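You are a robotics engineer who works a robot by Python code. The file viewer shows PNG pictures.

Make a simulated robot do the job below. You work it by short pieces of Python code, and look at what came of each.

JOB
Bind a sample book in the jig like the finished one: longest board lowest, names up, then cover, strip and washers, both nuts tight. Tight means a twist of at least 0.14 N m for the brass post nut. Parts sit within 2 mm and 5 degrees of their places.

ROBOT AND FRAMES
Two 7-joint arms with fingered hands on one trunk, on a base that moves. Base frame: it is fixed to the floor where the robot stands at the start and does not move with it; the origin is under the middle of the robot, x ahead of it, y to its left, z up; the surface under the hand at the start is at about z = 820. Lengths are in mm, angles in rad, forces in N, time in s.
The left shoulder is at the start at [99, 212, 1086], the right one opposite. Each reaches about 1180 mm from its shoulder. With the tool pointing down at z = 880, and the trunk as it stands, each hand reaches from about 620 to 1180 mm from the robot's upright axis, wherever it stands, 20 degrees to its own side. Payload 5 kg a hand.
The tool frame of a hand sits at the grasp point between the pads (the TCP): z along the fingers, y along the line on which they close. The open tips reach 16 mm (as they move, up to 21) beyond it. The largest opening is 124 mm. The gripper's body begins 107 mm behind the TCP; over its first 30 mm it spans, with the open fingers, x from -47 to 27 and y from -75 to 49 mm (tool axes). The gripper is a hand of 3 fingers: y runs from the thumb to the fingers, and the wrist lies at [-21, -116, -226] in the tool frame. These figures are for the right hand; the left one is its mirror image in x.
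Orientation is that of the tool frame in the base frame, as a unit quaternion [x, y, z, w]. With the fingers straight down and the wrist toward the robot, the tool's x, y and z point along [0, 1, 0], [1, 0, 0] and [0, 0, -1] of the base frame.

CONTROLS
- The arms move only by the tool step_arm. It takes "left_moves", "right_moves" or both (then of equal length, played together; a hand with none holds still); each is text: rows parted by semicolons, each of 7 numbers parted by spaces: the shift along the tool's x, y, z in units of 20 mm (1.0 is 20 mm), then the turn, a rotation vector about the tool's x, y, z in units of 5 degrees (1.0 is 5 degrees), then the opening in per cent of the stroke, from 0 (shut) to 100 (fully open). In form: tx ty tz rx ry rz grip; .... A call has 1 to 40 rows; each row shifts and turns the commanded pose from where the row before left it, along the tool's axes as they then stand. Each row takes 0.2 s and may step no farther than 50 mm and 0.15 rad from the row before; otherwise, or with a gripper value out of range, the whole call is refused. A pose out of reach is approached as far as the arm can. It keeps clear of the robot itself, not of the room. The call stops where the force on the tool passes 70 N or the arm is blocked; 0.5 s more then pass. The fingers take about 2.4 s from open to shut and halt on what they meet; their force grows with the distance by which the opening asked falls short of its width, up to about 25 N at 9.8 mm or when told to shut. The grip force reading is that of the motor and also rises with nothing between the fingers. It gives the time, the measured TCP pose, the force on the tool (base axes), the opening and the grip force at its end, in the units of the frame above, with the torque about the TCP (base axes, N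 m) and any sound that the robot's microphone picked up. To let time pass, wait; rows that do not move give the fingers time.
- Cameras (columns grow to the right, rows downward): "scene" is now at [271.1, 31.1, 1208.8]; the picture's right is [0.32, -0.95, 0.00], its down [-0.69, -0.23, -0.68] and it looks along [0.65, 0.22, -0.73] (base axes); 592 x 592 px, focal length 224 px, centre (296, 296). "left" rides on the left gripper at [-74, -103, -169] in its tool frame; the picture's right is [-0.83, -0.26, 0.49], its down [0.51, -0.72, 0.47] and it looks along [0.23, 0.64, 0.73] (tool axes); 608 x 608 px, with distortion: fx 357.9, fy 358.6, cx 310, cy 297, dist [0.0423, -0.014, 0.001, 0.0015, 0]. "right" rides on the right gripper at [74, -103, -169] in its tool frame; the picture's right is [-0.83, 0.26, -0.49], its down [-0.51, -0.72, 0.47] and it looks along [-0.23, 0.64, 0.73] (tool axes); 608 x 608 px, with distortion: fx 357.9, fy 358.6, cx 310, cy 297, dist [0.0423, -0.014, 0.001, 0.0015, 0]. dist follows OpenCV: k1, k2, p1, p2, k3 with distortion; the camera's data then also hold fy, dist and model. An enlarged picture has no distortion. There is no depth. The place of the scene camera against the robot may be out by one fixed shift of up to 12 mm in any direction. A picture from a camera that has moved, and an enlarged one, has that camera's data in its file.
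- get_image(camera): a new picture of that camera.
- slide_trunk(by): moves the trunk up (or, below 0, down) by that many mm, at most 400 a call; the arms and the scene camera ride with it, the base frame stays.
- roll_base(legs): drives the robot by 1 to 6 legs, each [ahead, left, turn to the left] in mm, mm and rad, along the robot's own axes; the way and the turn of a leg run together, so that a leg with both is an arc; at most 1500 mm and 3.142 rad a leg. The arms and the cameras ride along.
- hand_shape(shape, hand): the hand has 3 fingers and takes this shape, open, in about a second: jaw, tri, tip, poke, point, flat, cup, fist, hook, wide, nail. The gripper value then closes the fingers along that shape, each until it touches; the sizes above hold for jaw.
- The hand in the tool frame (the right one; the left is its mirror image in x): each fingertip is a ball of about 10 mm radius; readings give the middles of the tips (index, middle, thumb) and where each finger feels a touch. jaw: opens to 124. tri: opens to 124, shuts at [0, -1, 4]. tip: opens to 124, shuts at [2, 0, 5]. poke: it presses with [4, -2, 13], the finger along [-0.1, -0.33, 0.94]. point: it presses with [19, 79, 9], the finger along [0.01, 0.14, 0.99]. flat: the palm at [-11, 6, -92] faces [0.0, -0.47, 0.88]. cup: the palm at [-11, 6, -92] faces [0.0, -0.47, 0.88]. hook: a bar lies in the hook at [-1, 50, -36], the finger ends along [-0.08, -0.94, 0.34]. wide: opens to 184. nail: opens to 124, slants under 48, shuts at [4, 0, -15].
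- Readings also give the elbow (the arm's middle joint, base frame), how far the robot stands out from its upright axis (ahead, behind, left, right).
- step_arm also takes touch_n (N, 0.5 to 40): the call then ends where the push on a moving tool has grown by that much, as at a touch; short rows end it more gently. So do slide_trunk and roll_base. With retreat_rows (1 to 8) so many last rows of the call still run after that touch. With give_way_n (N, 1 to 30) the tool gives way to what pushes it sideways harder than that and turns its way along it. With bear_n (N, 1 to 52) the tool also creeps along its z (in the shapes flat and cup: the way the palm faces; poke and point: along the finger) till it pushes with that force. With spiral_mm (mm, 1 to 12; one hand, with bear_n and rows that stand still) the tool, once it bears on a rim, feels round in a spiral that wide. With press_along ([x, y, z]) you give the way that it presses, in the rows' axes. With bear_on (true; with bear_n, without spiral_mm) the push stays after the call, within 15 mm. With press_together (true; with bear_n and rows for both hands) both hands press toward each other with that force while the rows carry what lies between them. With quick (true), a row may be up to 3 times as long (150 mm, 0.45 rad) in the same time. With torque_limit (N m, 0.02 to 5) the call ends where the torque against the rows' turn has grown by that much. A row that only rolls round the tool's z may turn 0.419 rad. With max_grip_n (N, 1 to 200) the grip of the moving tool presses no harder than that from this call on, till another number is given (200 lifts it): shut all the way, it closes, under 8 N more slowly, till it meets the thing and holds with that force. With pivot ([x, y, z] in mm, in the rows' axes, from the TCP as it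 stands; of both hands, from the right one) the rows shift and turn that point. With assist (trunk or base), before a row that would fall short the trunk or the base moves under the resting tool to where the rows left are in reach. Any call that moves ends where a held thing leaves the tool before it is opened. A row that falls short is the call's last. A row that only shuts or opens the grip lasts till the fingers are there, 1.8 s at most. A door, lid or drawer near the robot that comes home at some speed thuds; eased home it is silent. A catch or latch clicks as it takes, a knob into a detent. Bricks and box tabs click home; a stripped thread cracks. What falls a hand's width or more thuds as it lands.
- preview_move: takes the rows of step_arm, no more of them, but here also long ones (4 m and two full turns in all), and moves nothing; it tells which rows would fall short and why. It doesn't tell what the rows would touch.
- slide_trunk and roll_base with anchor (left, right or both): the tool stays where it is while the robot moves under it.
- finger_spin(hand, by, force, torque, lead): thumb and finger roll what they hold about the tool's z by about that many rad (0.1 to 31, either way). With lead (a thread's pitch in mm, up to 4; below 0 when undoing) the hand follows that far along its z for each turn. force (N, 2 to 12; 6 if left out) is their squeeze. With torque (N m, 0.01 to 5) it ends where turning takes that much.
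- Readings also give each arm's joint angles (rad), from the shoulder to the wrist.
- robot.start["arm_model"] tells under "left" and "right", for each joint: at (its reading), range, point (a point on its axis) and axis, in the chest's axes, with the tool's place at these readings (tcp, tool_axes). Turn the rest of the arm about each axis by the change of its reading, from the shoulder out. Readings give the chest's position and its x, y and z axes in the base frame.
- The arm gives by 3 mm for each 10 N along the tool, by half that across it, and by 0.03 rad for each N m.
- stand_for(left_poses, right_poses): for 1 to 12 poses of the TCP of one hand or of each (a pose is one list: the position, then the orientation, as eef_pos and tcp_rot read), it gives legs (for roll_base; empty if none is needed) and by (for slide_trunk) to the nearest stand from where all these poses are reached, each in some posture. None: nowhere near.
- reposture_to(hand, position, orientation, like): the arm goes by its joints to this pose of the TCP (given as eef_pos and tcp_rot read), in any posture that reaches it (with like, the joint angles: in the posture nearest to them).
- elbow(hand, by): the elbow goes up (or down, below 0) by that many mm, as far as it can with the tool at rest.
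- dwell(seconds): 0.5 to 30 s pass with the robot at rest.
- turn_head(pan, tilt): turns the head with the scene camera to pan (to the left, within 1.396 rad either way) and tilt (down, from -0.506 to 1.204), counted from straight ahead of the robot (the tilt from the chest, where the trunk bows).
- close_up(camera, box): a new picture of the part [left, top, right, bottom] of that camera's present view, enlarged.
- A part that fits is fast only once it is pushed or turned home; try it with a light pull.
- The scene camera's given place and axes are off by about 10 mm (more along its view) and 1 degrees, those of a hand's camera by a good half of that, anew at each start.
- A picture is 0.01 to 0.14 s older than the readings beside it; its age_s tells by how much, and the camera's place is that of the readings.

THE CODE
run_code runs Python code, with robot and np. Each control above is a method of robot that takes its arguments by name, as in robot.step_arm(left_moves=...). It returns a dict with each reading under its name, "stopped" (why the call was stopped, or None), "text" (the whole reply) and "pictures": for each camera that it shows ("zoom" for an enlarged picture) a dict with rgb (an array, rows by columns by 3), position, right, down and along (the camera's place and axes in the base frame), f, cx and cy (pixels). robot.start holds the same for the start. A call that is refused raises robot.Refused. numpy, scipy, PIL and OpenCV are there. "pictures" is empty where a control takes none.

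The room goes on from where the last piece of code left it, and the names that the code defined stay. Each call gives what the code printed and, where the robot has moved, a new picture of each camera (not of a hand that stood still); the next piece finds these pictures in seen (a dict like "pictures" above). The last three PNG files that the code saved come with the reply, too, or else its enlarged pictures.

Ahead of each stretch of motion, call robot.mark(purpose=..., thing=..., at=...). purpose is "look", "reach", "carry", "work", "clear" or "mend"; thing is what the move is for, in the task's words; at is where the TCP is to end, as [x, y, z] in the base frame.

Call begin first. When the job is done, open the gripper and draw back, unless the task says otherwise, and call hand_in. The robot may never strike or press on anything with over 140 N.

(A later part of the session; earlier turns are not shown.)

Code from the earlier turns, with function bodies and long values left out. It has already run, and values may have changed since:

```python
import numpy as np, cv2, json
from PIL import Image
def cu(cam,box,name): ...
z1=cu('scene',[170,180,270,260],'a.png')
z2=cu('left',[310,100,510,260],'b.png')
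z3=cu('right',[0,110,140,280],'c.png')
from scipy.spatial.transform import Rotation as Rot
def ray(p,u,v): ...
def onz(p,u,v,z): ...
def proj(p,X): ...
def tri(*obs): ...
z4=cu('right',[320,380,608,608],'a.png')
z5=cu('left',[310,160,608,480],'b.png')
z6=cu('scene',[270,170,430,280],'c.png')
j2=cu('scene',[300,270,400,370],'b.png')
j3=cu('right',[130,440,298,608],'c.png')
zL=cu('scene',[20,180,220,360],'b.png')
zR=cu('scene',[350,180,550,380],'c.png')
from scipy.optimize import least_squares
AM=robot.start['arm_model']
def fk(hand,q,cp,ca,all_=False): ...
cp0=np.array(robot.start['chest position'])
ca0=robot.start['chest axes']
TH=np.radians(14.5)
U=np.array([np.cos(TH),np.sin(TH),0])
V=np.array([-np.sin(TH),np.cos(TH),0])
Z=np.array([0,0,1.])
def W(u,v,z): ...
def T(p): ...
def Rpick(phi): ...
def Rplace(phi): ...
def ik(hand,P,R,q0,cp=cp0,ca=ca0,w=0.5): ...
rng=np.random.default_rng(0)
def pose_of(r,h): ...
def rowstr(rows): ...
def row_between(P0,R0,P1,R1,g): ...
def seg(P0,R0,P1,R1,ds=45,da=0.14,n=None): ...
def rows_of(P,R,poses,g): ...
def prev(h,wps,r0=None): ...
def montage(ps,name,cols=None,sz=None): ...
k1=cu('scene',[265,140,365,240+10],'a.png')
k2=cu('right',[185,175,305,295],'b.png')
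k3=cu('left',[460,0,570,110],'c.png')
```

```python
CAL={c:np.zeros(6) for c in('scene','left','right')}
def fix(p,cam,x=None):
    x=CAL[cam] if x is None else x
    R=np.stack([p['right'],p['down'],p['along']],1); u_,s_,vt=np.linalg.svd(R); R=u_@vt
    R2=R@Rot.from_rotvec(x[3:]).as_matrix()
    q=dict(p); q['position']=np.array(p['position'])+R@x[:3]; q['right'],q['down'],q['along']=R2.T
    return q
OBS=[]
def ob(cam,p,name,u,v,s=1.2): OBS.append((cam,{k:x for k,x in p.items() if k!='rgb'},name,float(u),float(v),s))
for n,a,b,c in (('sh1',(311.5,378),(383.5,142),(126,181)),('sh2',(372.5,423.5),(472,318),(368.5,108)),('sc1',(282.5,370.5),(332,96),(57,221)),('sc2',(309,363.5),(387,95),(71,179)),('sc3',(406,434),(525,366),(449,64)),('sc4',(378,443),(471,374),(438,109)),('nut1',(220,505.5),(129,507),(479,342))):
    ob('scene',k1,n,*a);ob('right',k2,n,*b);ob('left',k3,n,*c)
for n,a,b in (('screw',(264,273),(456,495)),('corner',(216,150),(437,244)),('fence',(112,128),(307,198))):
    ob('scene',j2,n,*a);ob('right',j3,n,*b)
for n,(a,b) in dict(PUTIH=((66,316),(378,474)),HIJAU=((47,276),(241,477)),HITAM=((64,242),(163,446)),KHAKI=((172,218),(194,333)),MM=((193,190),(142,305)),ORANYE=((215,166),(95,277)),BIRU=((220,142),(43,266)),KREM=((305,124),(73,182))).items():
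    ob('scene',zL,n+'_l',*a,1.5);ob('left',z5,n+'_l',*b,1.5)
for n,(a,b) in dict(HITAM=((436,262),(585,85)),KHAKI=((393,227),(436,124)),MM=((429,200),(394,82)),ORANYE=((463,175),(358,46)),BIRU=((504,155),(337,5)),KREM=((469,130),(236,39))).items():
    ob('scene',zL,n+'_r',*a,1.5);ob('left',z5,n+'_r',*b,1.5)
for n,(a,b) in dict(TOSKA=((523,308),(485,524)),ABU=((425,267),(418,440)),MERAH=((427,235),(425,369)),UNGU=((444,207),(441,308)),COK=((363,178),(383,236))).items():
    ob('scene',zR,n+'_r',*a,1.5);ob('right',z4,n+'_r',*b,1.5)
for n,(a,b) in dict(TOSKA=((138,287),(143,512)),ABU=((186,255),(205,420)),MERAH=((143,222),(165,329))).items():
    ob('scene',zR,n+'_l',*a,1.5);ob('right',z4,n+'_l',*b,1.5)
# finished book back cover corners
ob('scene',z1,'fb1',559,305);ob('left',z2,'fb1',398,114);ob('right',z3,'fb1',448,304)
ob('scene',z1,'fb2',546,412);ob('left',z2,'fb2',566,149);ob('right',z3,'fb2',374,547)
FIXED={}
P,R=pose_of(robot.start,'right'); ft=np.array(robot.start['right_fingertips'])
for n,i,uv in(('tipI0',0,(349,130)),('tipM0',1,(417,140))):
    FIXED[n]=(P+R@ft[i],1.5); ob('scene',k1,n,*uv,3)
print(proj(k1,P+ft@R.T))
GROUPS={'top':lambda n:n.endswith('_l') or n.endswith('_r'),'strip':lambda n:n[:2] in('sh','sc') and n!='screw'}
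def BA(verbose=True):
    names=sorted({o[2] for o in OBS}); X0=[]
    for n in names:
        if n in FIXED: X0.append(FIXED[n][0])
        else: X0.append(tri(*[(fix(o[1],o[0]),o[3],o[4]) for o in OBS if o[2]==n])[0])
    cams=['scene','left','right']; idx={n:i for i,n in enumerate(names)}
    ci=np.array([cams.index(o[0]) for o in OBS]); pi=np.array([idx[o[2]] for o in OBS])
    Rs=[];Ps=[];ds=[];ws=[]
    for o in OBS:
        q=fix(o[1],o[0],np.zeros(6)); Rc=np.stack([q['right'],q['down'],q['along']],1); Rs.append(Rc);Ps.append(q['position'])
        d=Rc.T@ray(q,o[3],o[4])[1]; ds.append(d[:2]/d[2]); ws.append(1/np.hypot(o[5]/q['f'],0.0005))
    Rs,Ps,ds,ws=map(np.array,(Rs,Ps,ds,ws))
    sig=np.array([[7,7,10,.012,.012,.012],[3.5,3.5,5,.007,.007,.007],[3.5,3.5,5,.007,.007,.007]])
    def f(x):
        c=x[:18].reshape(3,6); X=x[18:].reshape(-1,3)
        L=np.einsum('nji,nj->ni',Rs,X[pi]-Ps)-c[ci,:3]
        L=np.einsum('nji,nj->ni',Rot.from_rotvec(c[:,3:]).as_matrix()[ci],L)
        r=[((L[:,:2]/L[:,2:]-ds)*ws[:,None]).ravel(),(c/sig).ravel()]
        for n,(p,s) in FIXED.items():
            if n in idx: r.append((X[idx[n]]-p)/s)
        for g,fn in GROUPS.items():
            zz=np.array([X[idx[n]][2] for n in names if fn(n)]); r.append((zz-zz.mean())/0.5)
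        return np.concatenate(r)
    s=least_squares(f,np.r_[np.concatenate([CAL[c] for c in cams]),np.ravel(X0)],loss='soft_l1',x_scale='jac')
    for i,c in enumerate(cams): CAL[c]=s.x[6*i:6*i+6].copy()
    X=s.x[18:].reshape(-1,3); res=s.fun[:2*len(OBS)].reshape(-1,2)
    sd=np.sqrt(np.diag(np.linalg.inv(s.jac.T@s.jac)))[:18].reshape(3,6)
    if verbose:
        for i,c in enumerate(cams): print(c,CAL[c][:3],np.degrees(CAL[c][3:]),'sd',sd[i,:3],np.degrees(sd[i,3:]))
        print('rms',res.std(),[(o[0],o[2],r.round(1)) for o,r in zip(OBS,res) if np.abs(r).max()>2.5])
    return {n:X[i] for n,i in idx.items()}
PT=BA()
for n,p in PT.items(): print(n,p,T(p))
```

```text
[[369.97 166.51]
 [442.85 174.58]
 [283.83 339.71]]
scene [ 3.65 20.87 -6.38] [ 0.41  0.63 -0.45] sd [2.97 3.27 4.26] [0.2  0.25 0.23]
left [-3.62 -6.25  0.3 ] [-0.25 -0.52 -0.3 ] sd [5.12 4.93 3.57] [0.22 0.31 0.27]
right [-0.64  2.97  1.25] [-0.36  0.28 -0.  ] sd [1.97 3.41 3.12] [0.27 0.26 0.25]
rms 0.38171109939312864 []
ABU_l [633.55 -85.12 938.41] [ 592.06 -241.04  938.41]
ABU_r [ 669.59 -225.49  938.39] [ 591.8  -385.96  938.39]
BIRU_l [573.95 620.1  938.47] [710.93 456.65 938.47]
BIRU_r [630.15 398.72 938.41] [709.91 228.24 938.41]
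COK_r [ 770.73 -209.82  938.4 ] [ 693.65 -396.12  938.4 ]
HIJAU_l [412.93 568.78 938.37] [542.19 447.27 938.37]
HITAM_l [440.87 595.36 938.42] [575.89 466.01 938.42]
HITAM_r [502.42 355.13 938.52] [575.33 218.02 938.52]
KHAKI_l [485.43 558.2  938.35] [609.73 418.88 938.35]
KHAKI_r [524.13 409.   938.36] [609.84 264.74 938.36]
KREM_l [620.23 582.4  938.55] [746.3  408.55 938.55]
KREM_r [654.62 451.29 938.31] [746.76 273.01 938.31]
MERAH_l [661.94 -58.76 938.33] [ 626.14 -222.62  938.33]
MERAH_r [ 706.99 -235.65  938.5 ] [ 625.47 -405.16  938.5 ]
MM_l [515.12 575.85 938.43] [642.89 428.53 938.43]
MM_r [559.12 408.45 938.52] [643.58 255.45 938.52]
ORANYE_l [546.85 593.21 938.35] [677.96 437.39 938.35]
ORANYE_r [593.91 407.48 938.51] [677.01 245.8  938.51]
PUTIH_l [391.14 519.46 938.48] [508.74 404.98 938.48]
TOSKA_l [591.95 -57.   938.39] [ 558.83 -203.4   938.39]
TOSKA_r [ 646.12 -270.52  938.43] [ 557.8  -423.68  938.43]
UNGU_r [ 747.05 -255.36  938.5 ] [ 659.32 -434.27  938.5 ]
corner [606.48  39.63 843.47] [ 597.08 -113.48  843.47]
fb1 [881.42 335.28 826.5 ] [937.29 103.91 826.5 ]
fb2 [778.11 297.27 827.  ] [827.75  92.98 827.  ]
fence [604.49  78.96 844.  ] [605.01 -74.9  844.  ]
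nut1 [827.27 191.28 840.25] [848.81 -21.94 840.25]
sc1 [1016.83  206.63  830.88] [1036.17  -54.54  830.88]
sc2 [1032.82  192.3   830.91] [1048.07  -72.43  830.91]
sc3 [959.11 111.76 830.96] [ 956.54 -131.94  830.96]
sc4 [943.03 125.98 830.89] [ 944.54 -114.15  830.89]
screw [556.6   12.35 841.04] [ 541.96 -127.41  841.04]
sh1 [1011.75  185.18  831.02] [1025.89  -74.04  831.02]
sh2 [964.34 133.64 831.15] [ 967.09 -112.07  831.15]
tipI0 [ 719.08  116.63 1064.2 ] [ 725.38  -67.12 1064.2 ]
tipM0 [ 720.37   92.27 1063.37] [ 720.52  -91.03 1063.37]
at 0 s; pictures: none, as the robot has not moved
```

```python
from scipy.spatial.transform import Slerp
from scipy.ndimage import gaussian_filter1d
ST=dict(robot.start); CMD={h:pose_of(ST,h) for h in('left','right')}; GR={'left':100.,'right':100.}
LOG=[]
def path(P0,R0,wps,ds=36,da=0.125,blend=25,ease=True):
    """smooth rows through waypoints [(P,R),...]"""
    Ps=[P0]+[np.array(w[0],float) for w in wps]; Rs=[R0]+[w[1] for w in wps]
    k=ds/da; s=[0]
    for i in range(1,len(Ps)):
        s.append(s[-1]+max(np.linalg.norm(Ps[i]-Ps[i-1]),k*Rot.from_matrix(Rs[i-1].T@Rs[i]).magnitude(),1e-3))
    s=np.array(s); L=s[-1]; N=max(int(L),20); t=np.linspace(0,L,N+1); t[-1]=L
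    PP=np.stack([np.interp(t,s,[p[j] for p in Ps]) for j in range(3)],1)
    Q=Slerp(s,Rot.from_matrix(Rs))(np.clip(t,0,L)).as_quat()
    for i in range(1,len(Q)):
        if Q[i]@Q[i-1]<0: Q[i]*=-1
    if len(wps)>1 and blend>0:
        A=np.c_[PP,Q]; m=min(int(4*blend)+1,N)
        B=np.r_[2*A[0]-A[m:0:-1],A,2*A[-1]-A[-2:-m-2:-1]]
        B=gaussian_filter1d(B,blend/2*N/L,axis=0,mode='nearest')[m:m+N+1]; PP,Q=B[:,:3],B[:,3:]
        PP[-1]=Ps[-1]; Q[-1]=A[-1,3:]
    n=int(np.ceil(L/ds))
    w=np.ones(n)
    if ease and n>=3: w=np.r_[0.45,np.ones(n-1),0.6,0.3] if n>3 else np.r_[0.5,np.ones(n-1),0.5]
    c=np.cumsum(w)/w.sum()*L
    out=[]
    for x in c:
        p=np.array([np.interp(x,t,PP[:,j]) for j in range(3)]); q=np.array([np.interp(x,t,Q[:,j]) for j in range(4)])
        out.append((p,Rot.from_quat(q).as_matrix()))
    return out
def upd(r):
    ST.update(r); return r
def show(r,hs):
    for h in hs:
        P,R=pose_of(r,h); e=np.degrees(Rot.from_matrix(R@CMD[h][1].T).as_rotvec())
        print(h,'uvz',T(P),'err',T(P-CMD[h][0]),T(e),'open',r[h+'_opening'],'gf',r[h+'_grasp_force'],'F',r[h+'_force'],'Tq',r[h+'_ft_torque'],'elbow',T(r[h+'_elbow']),'q',r[h+'_joint angles'])
    ex=[l for l in r['text'].split('\n') if not any(l.startswith(k) for k in('left_','right_','time','trunk tr','robot x','stands','chest','head'))]
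    print('  t',r['time'],'stopped:',r['stopped'],ex)
def play(moves,quiet=False,**kw):
    """moves: {hand:(poses,grips)}"""
    n=max(len(m[0]) for m in moves.values()); args={}; fin={}
    for h,(ps,g) in moves.items():
        g=GR[h] if g is None else g
        g=list(np.broadcast_to(g,(len(ps),))); ps=list(ps)
        while len(ps)<n: ps.append(ps[-1]); g.append(g[-1])
        args[h+'_moves']=rowstr(rows_of(*CMD[h],ps,g)); fin[h]=(ps[-1],g[-1])
    r=upd(robot.step_arm(**args,**kw))
    for h in moves: CMD[h]=fin[h][0]; GR[h]=fin[h][1]
    if not quiet or r['stopped']: show(r,moves)
    for h in moves:
        P,R=pose_of(r,h)
        if r['stopped'] or 'bear_n' in kw or np.linalg.norm(P-CMD[h][0])>4 or Rot.from_matrix(R@CMD[h][1].T).magnitude()>0.03: CMD[h]=(P,R); print('  resync',h)
    LOG.append({k:v for k,v in r.items() if k!='pictures'})
    return r
def go(h,wps,g=None,ds=36,da=0.125,blend=25,**kw):
    return play({h:(path(*CMD[h],wps,ds,da,blend),g)},**kw)
def mark(p,t,at): robot.mark(purpose=p,thing=t,at=[float(round(x,1)) for x in at])
pl=path(*CMD['left'],[(W(575.6,342,985),Rpick(0))],ds=25)
pr=path(*CMD['right'],[(W(659.5,-315,1060),Rpick(0)),(W(659.5,-315,990),Rpick(0))],blend=60)
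print(len(pl),len(pr))
pl=seg(*CMD['left'],W(575.6,342,985),Rpick(0),n=len(pr))
mark('reach','longest board (HITAM)',W(575.6,342,985))
r=play({'left':(pl,10),'right':(pr,10)})
print(r['text'])
```

```text
9 12
left uvz [575.75 341.52 984.7 ] err [ 0.15 -0.48 -0.3 ] [ 0.39 -0.13  0.04] open 12.5 gf 0.1 F [-0.9, 0.2, 0.2] Tq [-0.02, -0.03, -0.01] elbow [216.76 641.25 968.3 ] q [0.089, 1.236, 1.105, 2.452, 1.29, -1.698, 0.763]
right uvz [ 660.32 -314.76  990.5 ] err [0.82 0.24 0.5 ] [-0.16  0.02 -0.12] open 12.2 gf 0.1 F [0.6, -0.8, 0.4] Tq [0.0, 0.0, 0.0] elbow [ 267.53 -656.18 1083.4 ] q [2.159, 0.904, -1.215, 2.08, 1.196, -1.461, 0.89]
  t 2.9 stopped: None ["left joints allow a turn about the tool's z of: [3.84, -0.698]", "right joints allow a turn about the tool's z of: [2.443, -3.665]"]
time: 2.9
left_eef_pos: [471.9, 474.8, 984.7]
left_tcp_rot: [0.612, 0.791, 0.003, -0.002]
left_force: [-0.9, 0.2, 0.2]
left_ft_torque: [-0.02, -0.03, -0.01]
left_opening: 12.5
left_grasp_force: 0.1
left_shape: jaw
left_fingertips: [[-9.1, 13.6, 4.2], [15.4, 16.2, 3.9], [0.5, -15.5, 2.9]]
left_joint angles: [0.089, 1.236, 1.105, 2.452, 1.29, -1.698, 0.763]
left_elbow: [49.3, 675.1, 968.3]
right_eef_pos: [718.1, -139.4, 990.5]
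right_tcp_rot: [0.613, 0.79, -0.001, 0.001]
right_force: [0.6, -0.8, 0.4]
right_ft_torque: [0.0, 0.0, 0.0]
right_opening: 12.2
right_grasp_force: 0.1
right_shape: jaw
right_fingertips: [[8.0, 13.8, 4.7], [-15.0, 16.1, 4.0], [0.0, -14.8, 2.8]]
right_joint angles: [2.159, 0.904, -1.215, 2.08, 1.196, -1.461, 0.89]
right_elbow: [423.3, -568.3, 1083.4]
left joints allow a turn about the tool's z of: [3.84, -0.698]
right joints allow a turn about the tool's z of: [2.443, -3.665]
trunk travel left (down, up): [-275.0, 288.0]
robot x, y, heading: [-0.8, -2.4, 0.003]
stands out: [789.0, 297.0, 761.0, 653.0]
chest position: [83.2, -0.7, 1096.8]
chest axes: [[0.8069, 0.0001, -0.5907], [-0.0001, 1.0, 0.0], [0.5907, 0.0, 0.8069]]
head pan, tilt: [0.323, 0.819]
at 3 s; pictures: scene, right, left
```

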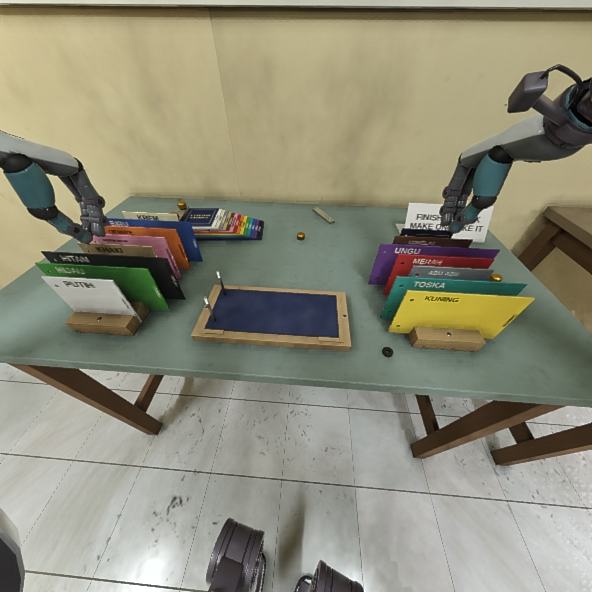

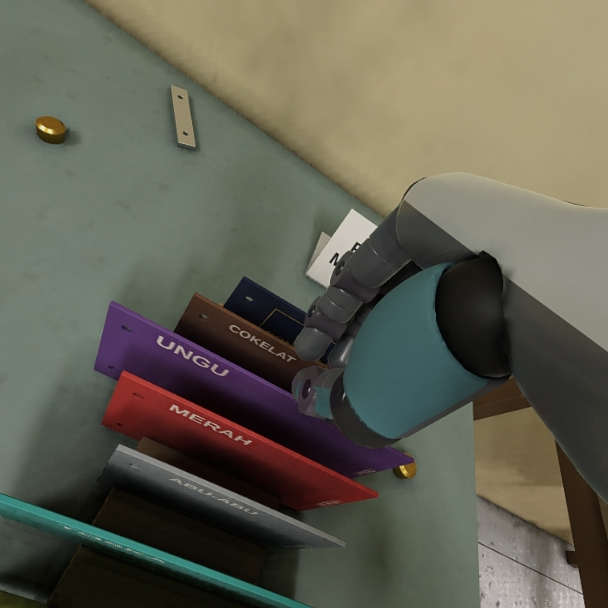

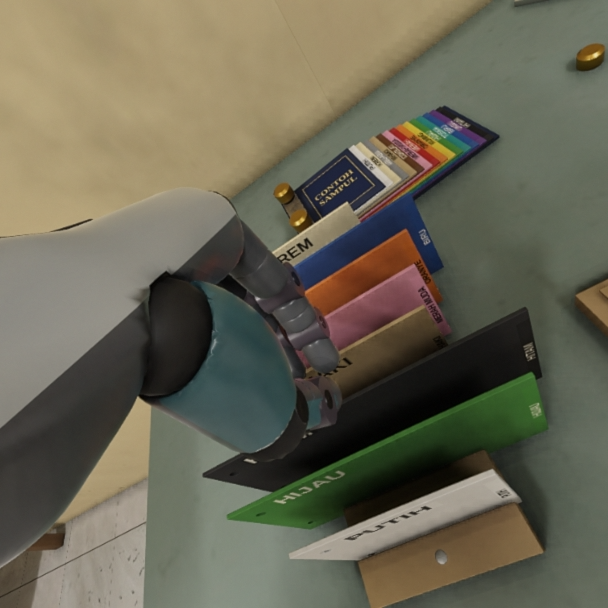

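```python
S1=dict(seen)
m1=cu('scene',[0,160,130,290],'a.png')
m2=cu('scene',[410,130,540,260],'b.png')
m3=cu('right',[70,260,420,608],'c.png')
```

```text
at 3 s; pictures: a.png, b.png, c.png
```

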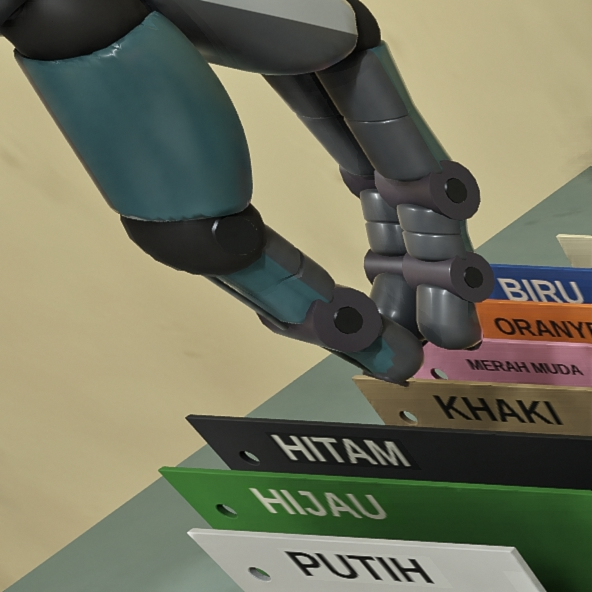

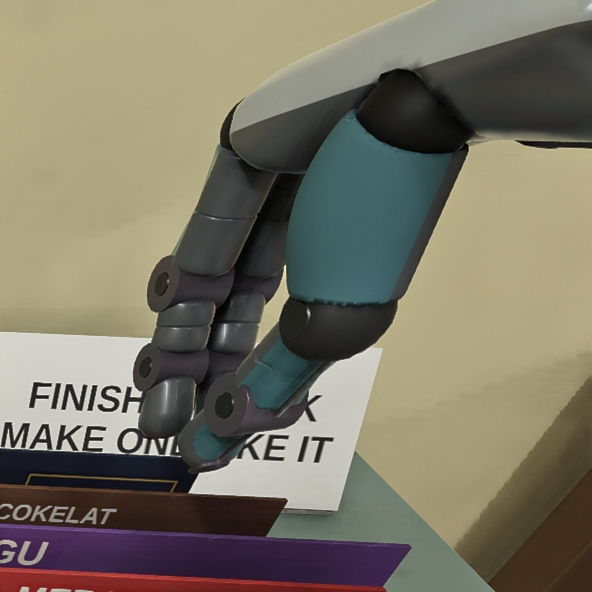

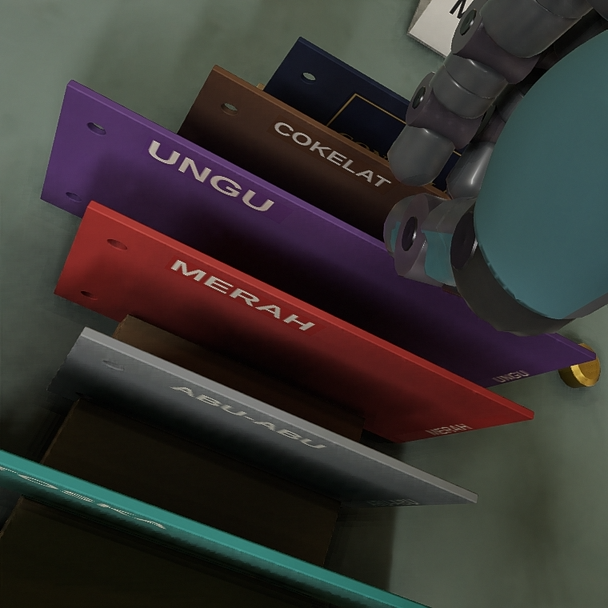

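```python
m4=cu('left',[180,400,380,600],'a.png')
m5=cu('left',[340,180,600,440],'b.png')
m6=cu('right',[25,40,205,220],'c.png')
```

```text
at 3 s; pictures: a.png, b.png, c.png
```

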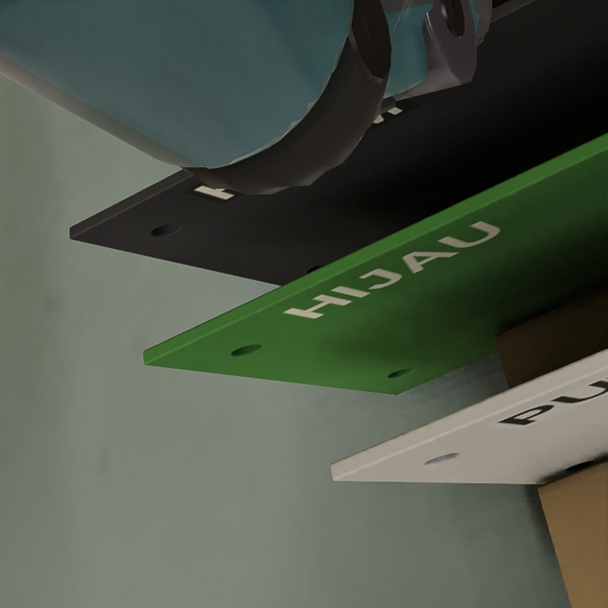

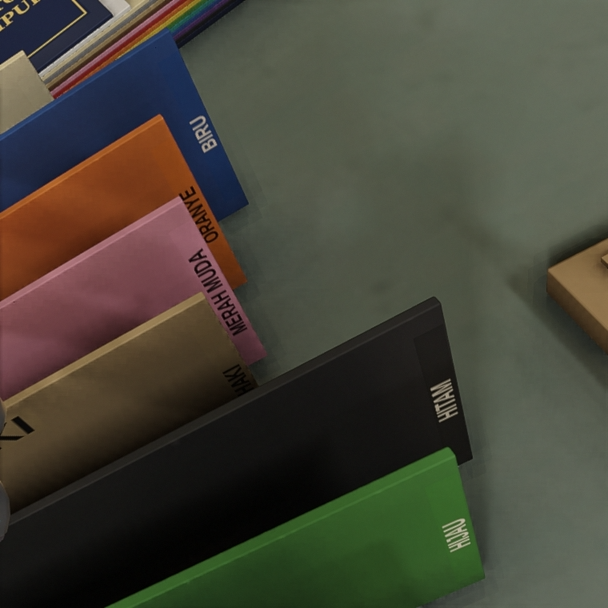

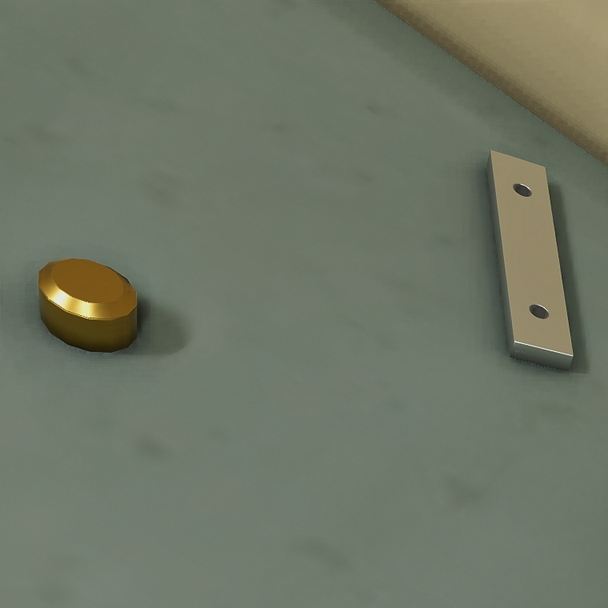

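```python
for n,uv in dict(PUTIH=(111,343.5),HIJAU=(90,302),HITAM=(105,267),KHAKI=(209,242),MM=(228,214)).items(): ob('scene',zL,n+'_h',*uv)
for n,uv in dict(PUTIH=(418,470),HIJAU=(281,471),HITAM=(202,440),KHAKI=(230,335),MM=(176,305)).items(): ob('left',z5,n+'_h',*uv)
ob('left',z5,'HIJAU_b',316,511);ob('left',m4,'HIJAU_b',400,373)
for n,uv in dict(HITAM=(249,456),HIJAU=(226,509),PUTIH=(259,574),KHAKI=(408,416),MM=(439,373)).items(): ob('scene',m1,n+'_h',*uv)
for n,uv in dict(HITAM=(165,231),HIJAU=(246,350),PUTIH=(442,459)).items(): ob('left',m4,n+'_h',*uv)
for n,uv in dict(UNGU_h=(424,399),UNGU_b=(392,493),MERAH_h=(489,437),ABU_h=(543,481)).items(): ob('scene',z6,n,*uv)
for n,uv in dict(UNGU_h=(97,128),UNGU_b=(73,196),MERAH_h=(117,243),ABU_h=(112,364)).items(): ob('right',m3,n,*uv)
for n,uv in dict(HITAM_r=(437,299),KHAKI_r=(202,293),MM_r=(180,198),ORANYE_r=(162,117),BIRU_r=(170,31),KREM_r=(22,51),HIJAU_r=(452,450)).items(): ob('left',m5,n,*uv,2.5)
ob('scene',zL,'HIJAU_r',381,294,1.5)
for n,uv in dict(HITAM_l=(70,233),HIJAU_l=(144,358),PUTIH_l=(332,472)).items(): ob('left',m4,n,*uv,4)
for n,uv in dict(UNGU_l=(70,82),UNGU_r=(595,356),MERAH_l=(90,203),MERAH_r=(534,415),ABU_l=(84,330),ABU_r=(476,498),COK_l=(215,66),COVER_l=(300,38)).items(): ob('right',m3,n,*uv,2)
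for n,uv in dict(UNGU_l=(408,367),COK_l=(462,337),COVER_l=(489,309)).items(): ob('scene',z6,n,*uv,1.5)
for n,uv in dict(sh1=(522.5,190),sh2=(539,311.5),sc1=(491,151),sc2=(545,166),sc3=(573,355),sc4=(514,342),nut1=(88,281)).items(): ob('right',m6,n,*uv)
for n,a,b in(('Rth',(225,404),(409,233)),('Rdip',(145,368),(419,101)),('Rpip',(160,284),(467,23))):
    ob('scene',m2,n,*a,2);ob('right',m3,n,*b,2)
GROUPS['holes']=lambda n:n.endswith('_h')
PT=BA()
for n,p in PT.items(): print(n,T(p))
P,R=pose_of(ST,'right')
for n in('Rth','Rdip','Rpip'): print(n,R.T@(PT[n]-P))
m7=cu('left',[250,270,400,440],'a.png')
m8=cu('right',[240,260,390,440],'b.png')
for h,m,c in(('left',m7,'left'),('left',m1,'scene'),('right',m8,'right'),('right',m2,'scene')):
    P,R=pose_of(ST,h); print(h,c,proj(fix(m,c),P+np.array(ST[h+'_fingertips'])@R.T))
```

```text
scene [ 8.77 21.4  -7.39] [ 0.38  0.25 -0.92] sd [1.96 1.91 2.55] [0.16 0.12 0.09]
left [ 0.12 -3.36 -0.61] [-0.36 -0.82 -0.69] sd [1.72 1.68 2.2 ] [0.15 0.17 0.12]
right [0.97 0.89 1.86] [-0.33 -0.04 -0.49] sd [1.53 1.76 1.99] [0.12 0.15 0.11]
rms 0.5214346283930044 [('scene', 'KREM_r', array([-2.6,  0.8]))]
ABU_h [ 593.01 -257.61  918.41]
ABU_l [ 595.58 -244.31  937.07]
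ABU_r [ 596.58 -389.54  937.19]
BIRU_l [706.77 457.97 937.21]
BIRU_r [708.89 229.27 937.11]
COK_l [ 697.97 -233.88  937.08]
COK_r [ 699.29 -399.01  937.1 ]
COVER_l [ 732.2  -257.66  937.12]
HIJAU_b [531.88 432.82 848.88]
HIJAU_h [535.25 432.64 918.71]
HIJAU_l [537.89 447.19 937.11]
HIJAU_r [540.64 236.15 937.06]
HITAM_h [568.98 451.86 918.73]
HITAM_l [571.39 466.28 937.19]
HITAM_r [574.29 218.13 937.08]
KHAKI_h [603.51 405.36 918.39]
KHAKI_l [606.01 419.44 937.1 ]
KHAKI_r [608.16 265.51 937.02]
KREM_l [742.73 410.2  937.26]
KREM_r [744.3  276.18 937.07]
MERAH_h [ 627.07 -238.56  918.5 ]
MERAH_l [ 629.45 -225.06  937.03]
MERAH_r [ 630.82 -408.83  937.26]
MM_h [637.67 415.09 918.48]
MM_l [639.02 429.33 937.16]
MM_r [642.04 256.46 937.16]
ORANYE_l [674.02 438.48 937.09]
ORANYE_r [675.57 247.2  937.17]
PUTIH_h [501.9  389.94 918.36]
PUTIH_l [504.86 404.64 937.13]
Rdip [ 683.05 -296.55 1003.79]
Rpip [ 694.84 -292.58 1033.36]
Rth [ 634.03 -303.12 1013.87]
TOSKA_l [ 561.73 -206.63  937.09]
TOSKA_r [ 562.77 -428.35  937.23]
UNGU_b [ 657.33 -210.05  847.88]
UNGU_h [ 660.66 -210.13  918.31]
UNGU_l [ 663.04 -196.22  937.05]
UNGU_r [ 665.08 -437.28  937.28]
corner [ 599.07 -115.59  841.41]
fb1 [938.21 106.44 824.65]
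fb2 [828.83  94.53 824.85]
fence [606.72 -76.66 841.8 ]
nut1 [851.75 -21.44 837.31]
sc1 [1038.47  -51.63  829.26]
sc2 [1050.57  -69.29  829.52]
sc3 [ 959.53 -129.83  829.44]
sc4 [ 947.22 -112.06  829.33]
screw [ 543.6  -130.15  839.18]
sh1 [1028.33  -71.19  829.49]
sh2 [ 969.95 -109.93  829.52]
tipI0 [ 725.37  -67.31 1064.18]
tipM0 [ 720.51  -91.26 1063.42]
Rth [ 11.52 -26.33 -23.39]
Rdip [ 18.22  22.68 -13.35]
Rpip [ 22.13  34.46 -42.94]
left left [[278.71 288.06]
 [155.92 339.51]
 [270.89 468.17]]
left scene [[456.07 318.53]
 [401.2  310.86]
 [377.72 354.08]]
right right [[276.22 288.63]
 [386.18 337.77]
 [274.4  450.11]]
right scene [[157.75 420.32]
 [212.12 418.83]
 [206.94 452.11]]
at 3 s; pictures: a.png, b.png
```

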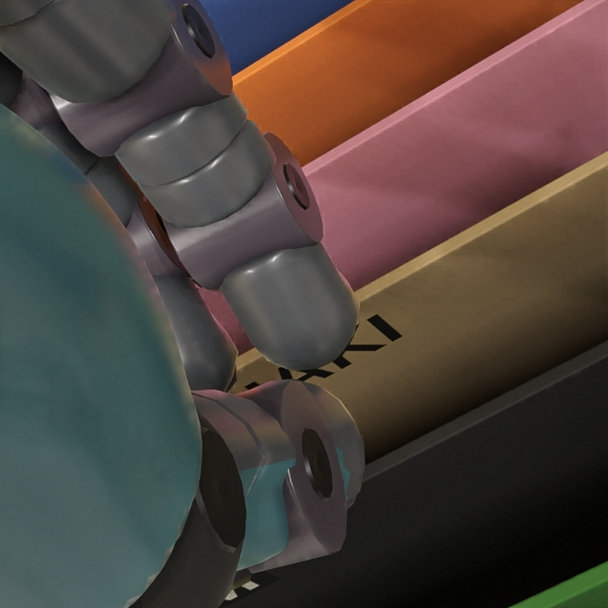

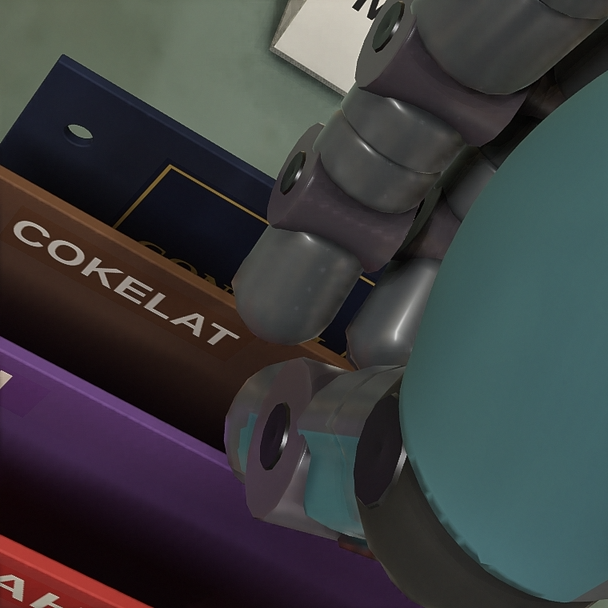

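```python
for n,a,b in(('Lth',(347,320),(317,463)),('Ldip',(477,276),(296,186)),('Lpip',(456,190),(200,30))):
    ob('scene',m1,n,*a,2);ob('left',m7,n,*b,2)
ob('right',m8,'Rth',275,436,2);ob('right',m8,'Rdip',293,172,2);ob('right',m8,'Rpip',389,26,2)
P,R=pose_of(ST,'left'); FIXED['tipL1']=(P+R@np.array(ST['left_fingertips'][0]),1.0); ob('left',m7,'tipL1',303,316,4); ob('scene',m1,'tipL1',449,319,3)
P,R=pose_of(ST,'right'); FIXED['tipR1']=(P+R@np.array(ST['right_fingertips'][0]),1.0); ob('right',m8,'tipR1',282,296,4); ob('scene',m2,'tipR1',163,415,3)
PT=BA()
for n,p in PT.items(): print(n,T(p))
for h,c in(('right','R'),('left','L')):
    P,R=pose_of(ST,h)
    for n in(c+'th',c+'dip',c+'pip','tip'+c+'1'): print(n,R.T@(PT[n]-P))
```

```text
scene [ 7.7  20.02 -4.86] [ 0.39  0.29 -0.86] sd [1.65 1.44 1.66] [0.16 0.11 0.08]
left [-0.39 -4.66  1.94] [-0.32 -0.85 -0.62] sd [1.48 1.16 1.56] [0.14 0.15 0.12]
right [ 0.07 -0.62  3.28] [-0.35 -0.01 -0.42] sd [1.15 1.08 1.41] [0.12 0.14 0.1 ]
rms 0.5820748151134841 [('scene', 'KREM_r', array([-2.7,  0.9])), ('left', 'tipL1', array([-3.2, -1.4]))]
ABU_h [ 594.73 -256.33  918.21]
ABU_l [ 597.29 -243.06  936.81]
ABU_r [ 598.09 -387.91  936.95]
BIRU_l [709.16 457.58 936.99]
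BIRU_r [710.94 229.54 936.88]
COK_l [ 699.47 -232.79  936.84]
COK_r [ 700.56 -397.46  936.87]
COVER_l [ 733.6  -256.54  936.88]
HIJAU_b [534.62 432.67 849.36]
HIJAU_h [538.   432.59 918.57]
HIJAU_l [540.59 447.02 936.91]
HIJAU_r [543.23 236.7  936.79]
HITAM_h [571.63 451.72 918.59]
HITAM_l [574.03 466.03 936.99]
HITAM_r [576.69 218.58 936.85]
KHAKI_h [605.98 405.19 918.24]
KHAKI_l [608.5  419.22 936.88]
KHAKI_r [610.47 265.76 936.8 ]
KREM_l [744.99 409.88 937.04]
KREM_r [746.26 276.27 936.84]
Ldip [597.54 318.93 995.03]
Lpip [ 608.37  315.21 1025.16]
Lth [ 548.6   325.14 1005.48]
MERAH_h [ 628.73 -237.38  918.31]
MERAH_l [ 631.12 -223.89  936.78]
MERAH_r [ 632.23 -407.2   937.02]
MM_h [640.09 414.86 918.34]
MM_l [641.48 429.05 936.94]
MM_r [644.27 256.68 936.94]
ORANYE_l [676.42 438.15 936.88]
ORANYE_r [677.71 247.42 936.95]
PUTIH_h [504.7  390.01 918.22]
PUTIH_l [507.6  404.59 936.92]
Rdip [ 685.57 -295.23 1003.2 ]
Rpip [ 697.18 -291.92 1032.48]
Rth [ 635.67 -301.95 1013.31]
TOSKA_l [ 563.53 -205.35  936.85]
TOSKA_r [ 564.29 -426.52  936.99]
UNGU_b [ 659.03 -208.94  847.73]
UNGU_h [ 662.28 -209.06  918.12]
UNGU_l [ 664.67 -195.17  936.8 ]
UNGU_r [ 666.37 -435.62  937.04]
corner [ 600.95 -114.55  841.33]
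fb1 [939.8  106.65 824.67]
fb2 [830.59  94.9  824.84]
fence [608.63 -75.7  841.73]
nut1 [853.38 -20.89 837.19]
sc1 [1039.8   -51.27  829.18]
sc2 [1051.86  -68.91  829.42]
sc3 [ 960.91 -129.23  829.3 ]
sc4 [ 948.64 -111.48  829.2 ]
screw [ 545.56 -129.    839.12]
sh1 [1029.66  -70.78  829.39]
sh2 [ 971.33 -109.38  829.39]
tipI0 [ 725.38  -66.78 1064.12]
tipL1 [586.99 331.92 980.07]
tipM0 [ 720.57  -90.62 1063.35]
tipR1 [ 674.33 -306.72  986.35]
Rth [ 12.69 -24.69 -22.84]
Rdip [ 19.54  25.2  -12.76]
Rpip [ 22.8   36.8  -42.06]
tipR1 [ 8.08 13.99  4.13]
Lth [-16.22 -27.11 -20.96]
Ldip [-22.54  21.8  -10.43]
Lpip [-26.05  32.7  -40.56]
tipL1 [-9.65 11.23  4.59]
at 3 s; pictures: none, as the robot has not moved
```

```python
def Rt(lean,yaw=0): return Rot.from_rotvec(Z*np.radians(yaw)).as_matrix()@Rot.from_rotvec(V*np.radians(lean)).as_matrix()@Rpick(0)
tgt=W(576.3,342,930)
mark('reach','longest board (HITAM)',tgt)
ps=seg(*CMD['left'],W(577.6,342,958),Rt(2.7,0.4),n=3)+seg(W(577.6,342,958),Rt(2.7,0.4),tgt,Rt(2.7,0.4),n=6)
r=play({'left':(ps,None)},touch_n=3)
cu('left',[250,270,400,440],'a.png');cu('scene',[40,190,160,310],'b.png');
```

```text
left uvz [576.55 341.42 942.2 ] err [ 0.25 -0.58 12.2 ] [ 0.1  -0.02 -0.11] open 12.5 gf 0.1 F [-0.7, 0.1, 1.4] Tq [0.03, -0.06, -0.02] elbow [202.44 639.79 958.2 ] q [0.054, 1.204, 1.037, 2.45, 1.241, -1.663, 0.757]
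  t 5.5 stopped: stopped in row 8 (left hand): the force on the tool changed by as much as was asked; the commanded pose now lies on the row's line, as far along as the tool got ["left joints allow a turn about the tool's z of: [3.84, -0.873]", "stopped in row 8 (left hand): the force on the tool changed by as much as was asked; the commanded pose now lies on the row's line, as far along as the tool got"]
  resync left
at 6 s; pictures: scene, left, a.png, b.png
```

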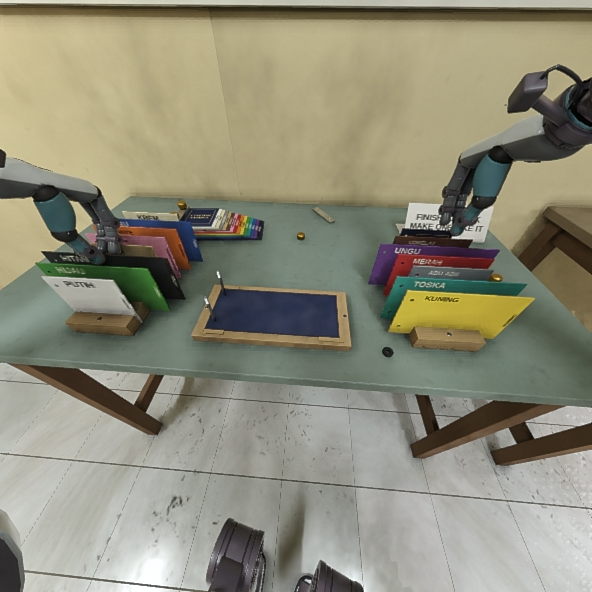

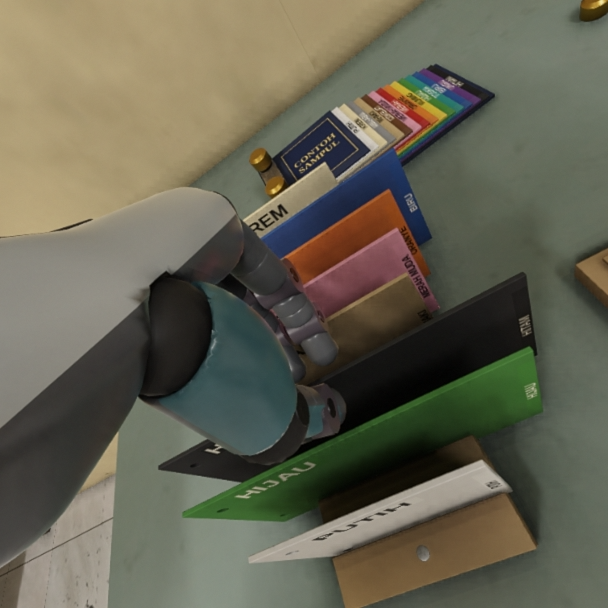

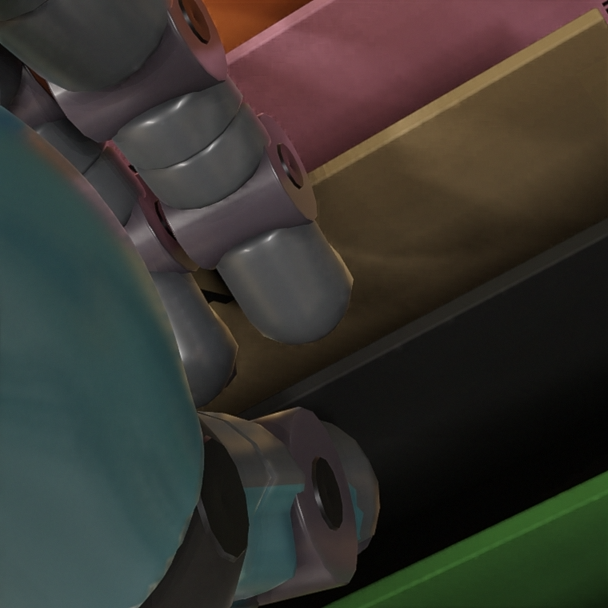

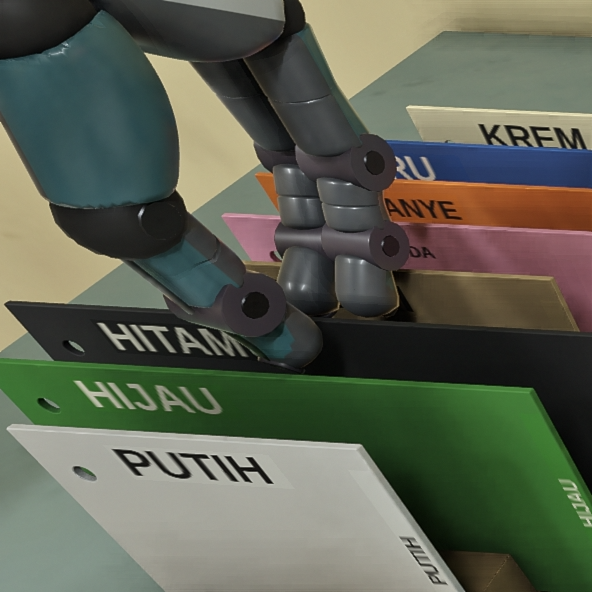

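```python
print(r['text'])
m9=cu('left',[250,270,400,440],'a.png');m10=cu('scene',[60,210,140,290],'b.png')
P,R=pose_of(ST,'left'); tips=P+np.array(ST['left_fingertips'])@R.T
print(T(tips)); print(proj(fix(m9,'left'),tips),proj(fix(m10,'scene'),tips))
for n in('HITAM','KHAKI','HIJAU'):
    L=[PT[n+'_l']+(PT[n+'_r']-PT[n+'_l'])*t for t in(0.5,0.65,0.8)]
    print(n,proj(fix(m9,'left'),np.array(L)).ravel(),proj(fix(m10,'scene'),np.array(L)).ravel())
```

```text
time: 5.5
left_eef_pos: [472.7, 474.9, 942.2]
left_tcp_rot: [0.61, 0.792, -0.018, -0.015]
left_force: [-0.7, 0.1, 1.4]
left_ft_torque: [0.03, -0.06, -0.02]
left_opening: 12.5
left_grasp_force: 0.1
left_shape: jaw
left_fingertips: [[-9.3, 15.4, 4.7], [14.9, 15.4, 5.5], [0.4, -16.8, 4.4]]
left_touch: [-, [15.7, 33.2, 4.3], -]
left_joint angles: [0.054, 1.204, 1.037, 2.45, 1.241, -1.663, 0.757]
left_elbow: [35.8, 670.1, 958.2]
right_eef_pos: [717.2, -139.4, 990.8]
right_tcp_rot: [0.613, 0.79, -0.001, 0.001]
right_force: [-1.0, 0.5, -0.7]
right_ft_torque: [0.01, 0.0, 0.0]
right_opening: 12.2
right_grasp_force: 0.0
right_shape: jaw
right_fingertips: [[8.0, 16.2, 5.3], [-15.0, 16.1, 4.0], [0.2, -17.0, 4.7]]
right_joint angles: [2.159, 0.904, -1.215, 2.08, 1.196, -1.461, 0.89]
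right_elbow: [423.3, -568.3, 1083.4]
left joints allow a turn about the tool's z of: [3.84, -0.873]
trunk travel left (down, up): [-274.0, 289.0]
robot x, y, heading: [-0.8, -2.4, 0.003]
stands out: [789.0, 297.0, 757.0, 653.0]
chest position: [83.0, -0.8, 1096.8]
chest axes: [[0.807, 0.0001, -0.5905], [0.0, 1.0, 0.0001], [0.5905, -0.0001, 0.807]]
head pan, tilt: [0.323, 0.819]
stopped in row 8 (left hand): the force on the tool changed by as much as was asked; the commanded pose now lies on the row's line, as far along as the tool got
[[591.76 332.21 936.77]
 [591.6  356.41 936.01]
 [559.56 341.74 938.59]]
[[276.24 295.42]
 [161.25 361.29]
 [276.24 497.05]] [[400.53 295.85]
 [313.93 293.44]
 [278.18 362.43]]
HITAM [251.4  409.   450.35 303.06 668.19 187.07] [322.13 330.19 462.   337.6  602.71 345.05]
KHAKI [200.29 237.47 308.98 174.35 423.24 108.01] [405.29 255.55 487.65 259.67 570.3  263.8 ]
HIJAU [314.37 613.16 503.69 521.99 709.74 422.76] [232.67 412.28 358.16 419.01 484.31 425.77]
at 6 s; pictures: a.png, b.png
```

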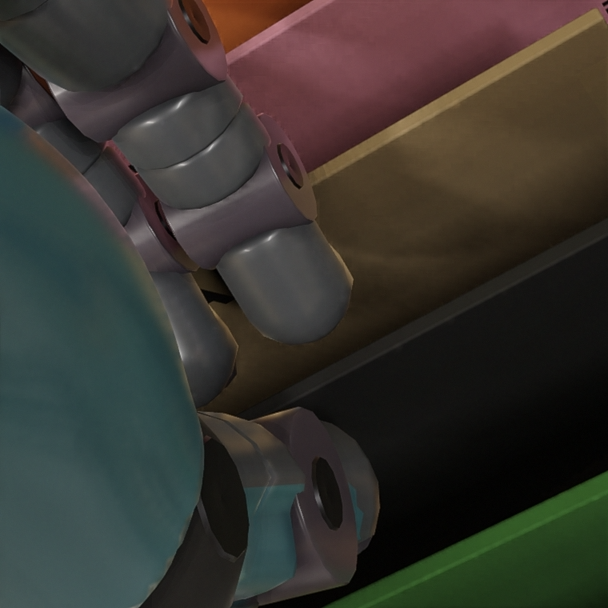

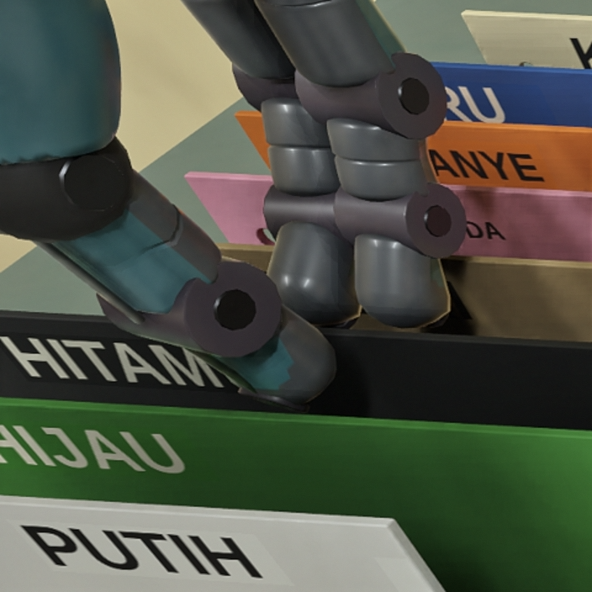

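```python
OBS[:]=[o for o in OBS if o[2] not in('tipL1','tipR1')]
P,R=CMD['left']
p1=W(573.3,341.6,942.5); tgt=W(572.7,341.6,930.5)
mark('reach','longest board (HITAM)',tgt)
r=play({'left':([(p1,R),(p1,R)]+seg(p1,R,tgt,R,n=3),7)},touch_n=3)
print(r['left_fingertips'],r.get('left_touch'))
cu('left',[250,270,400,440],'a.png');cu('scene',[40,190,160,310],'b.png');
```

```text
left uvz [573.4  341.61 940.5 ] err [ 0.7   0.01 10.  ] [0. 0. 0.] open 7.7 gf 4.9 F [-0.3, 0.4, 0.9] Tq [0.02, -0.02, -0.01] elbow [200.64 639.64 952.2 ] q [0.056, 1.197, 1.038, 2.457, 1.243, -1.67, 0.757]
  t 6.9 stopped: stopped in row 4 (left hand): the force on the tool changed by as much as was asked; the commanded pose now lies on the row's line, as far along as the tool got ["left joints allow a turn about the tool's z of: [3.84, -0.873]", "stopped in row 4 (left hand): the force on the tool changed by as much as was asked; the commanded pose now lies on the row's line, as far along as the tool got"]
  resync left
[[-8.3, 13.0, 3.9], [14.8, 11.9, 4.2], [0.4, -10.0, 1.9]] [None, [14.9, 13.8, 4.1], [-0.3, -0.1, 6.1]]
at 7 s; pictures: scene, left, a.png, b.png
```

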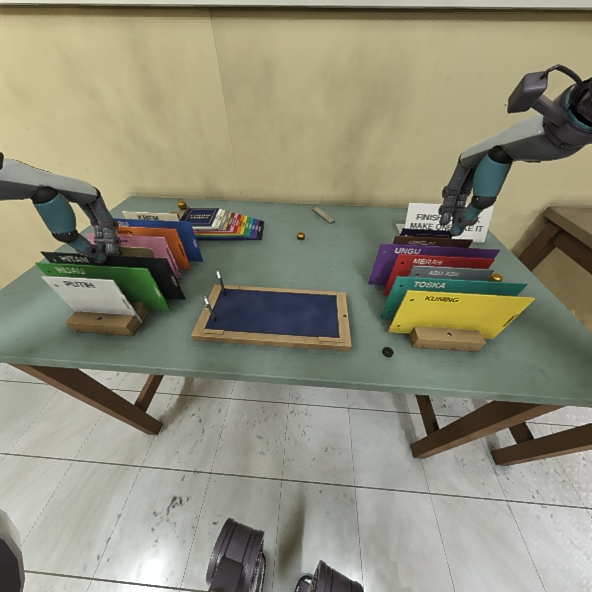

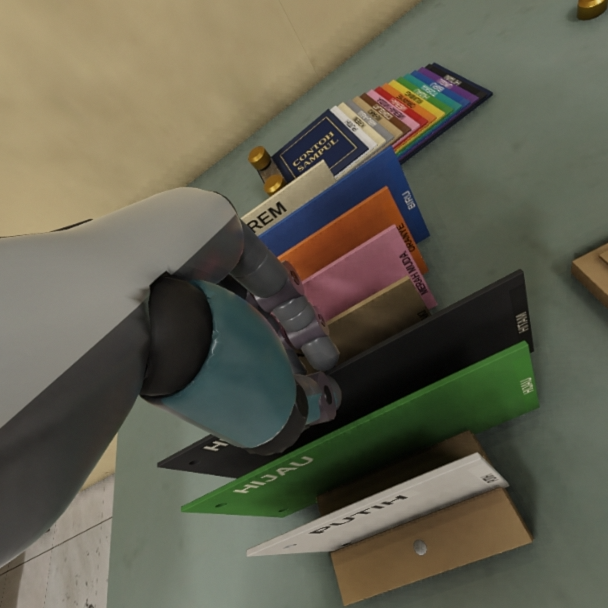

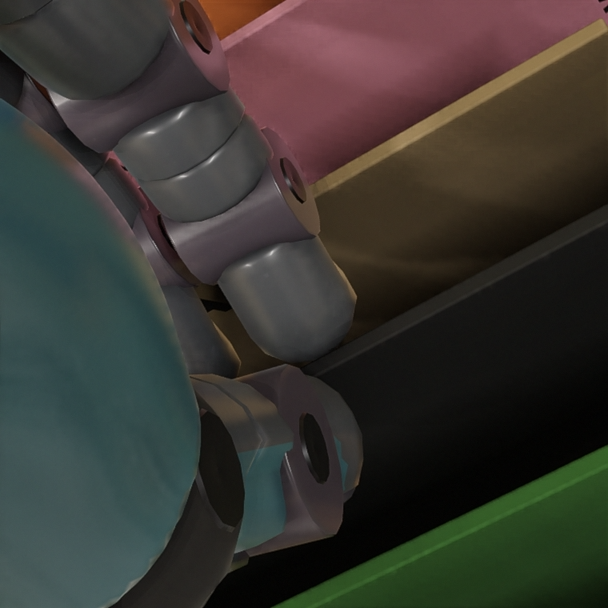

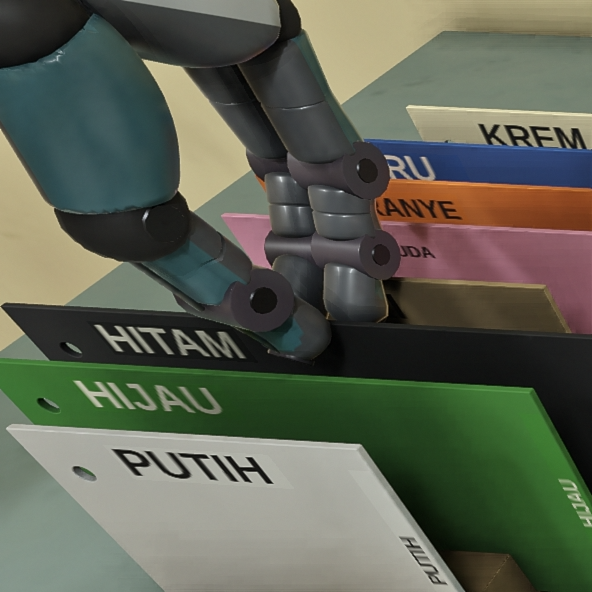

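```python
m11=cu('left',[250,270,400,440],'a.png');m12=cu('scene',[40,190,160,310],'b.png')
P,R=pose_of(ST,'left')
for n,uv in(('khaki back',(318,185)),('khaki front',(318,196)),('khaki back',(600,22)),('khaki front',(600,38)),('hitam back',(330,352)),('hitam back',(600,210)),('hitam front',(600,226)),('hijau back',(600,449))):
    X=onz(fix(m11,'left'),*uv,936.8); print(n,T(X),R.T@(X-P))
print(T(onz(fix(m12,'scene'),544,285,936.8)),T(onz(fix(m12,'scene'),553,277,936.8)))
m13=cu('scene',[75,215,135,275],'b.png')
m14=cu('left',[270,310,370,410],'a.png')
m15=cu('scene',[425,180,485,240],'c.png')
```

```text
khaki back [602.02 318.44 936.8 ] [-23.32  28.64   2.32]
khaki front [600.06 319.12 936.8 ] [-22.63  26.69   2.41]
khaki back [602.84 264.49 936.8 ] [-77.28  29.18   2.2 ]
khaki front [600.16 265.75 936.8 ] [-76.    26.52   2.32]
hitam back [573.17 326.2  936.8 ] [-15.42  -0.14   3.68]
hitam back [573.37 278.4  936.8 ] [-63.22  -0.18   3.6 ]
hitam front [571.05 279.5  936.8 ] [-62.11  -2.49   3.71]
hijau back [541.28 293.55 936.8 ] [-47.91 -32.16   5.12]
[605.63 266.68 936.8 ] [611.35 265.99 936.8 ]
at 7 s; pictures: b.png, a.png, c.png
```

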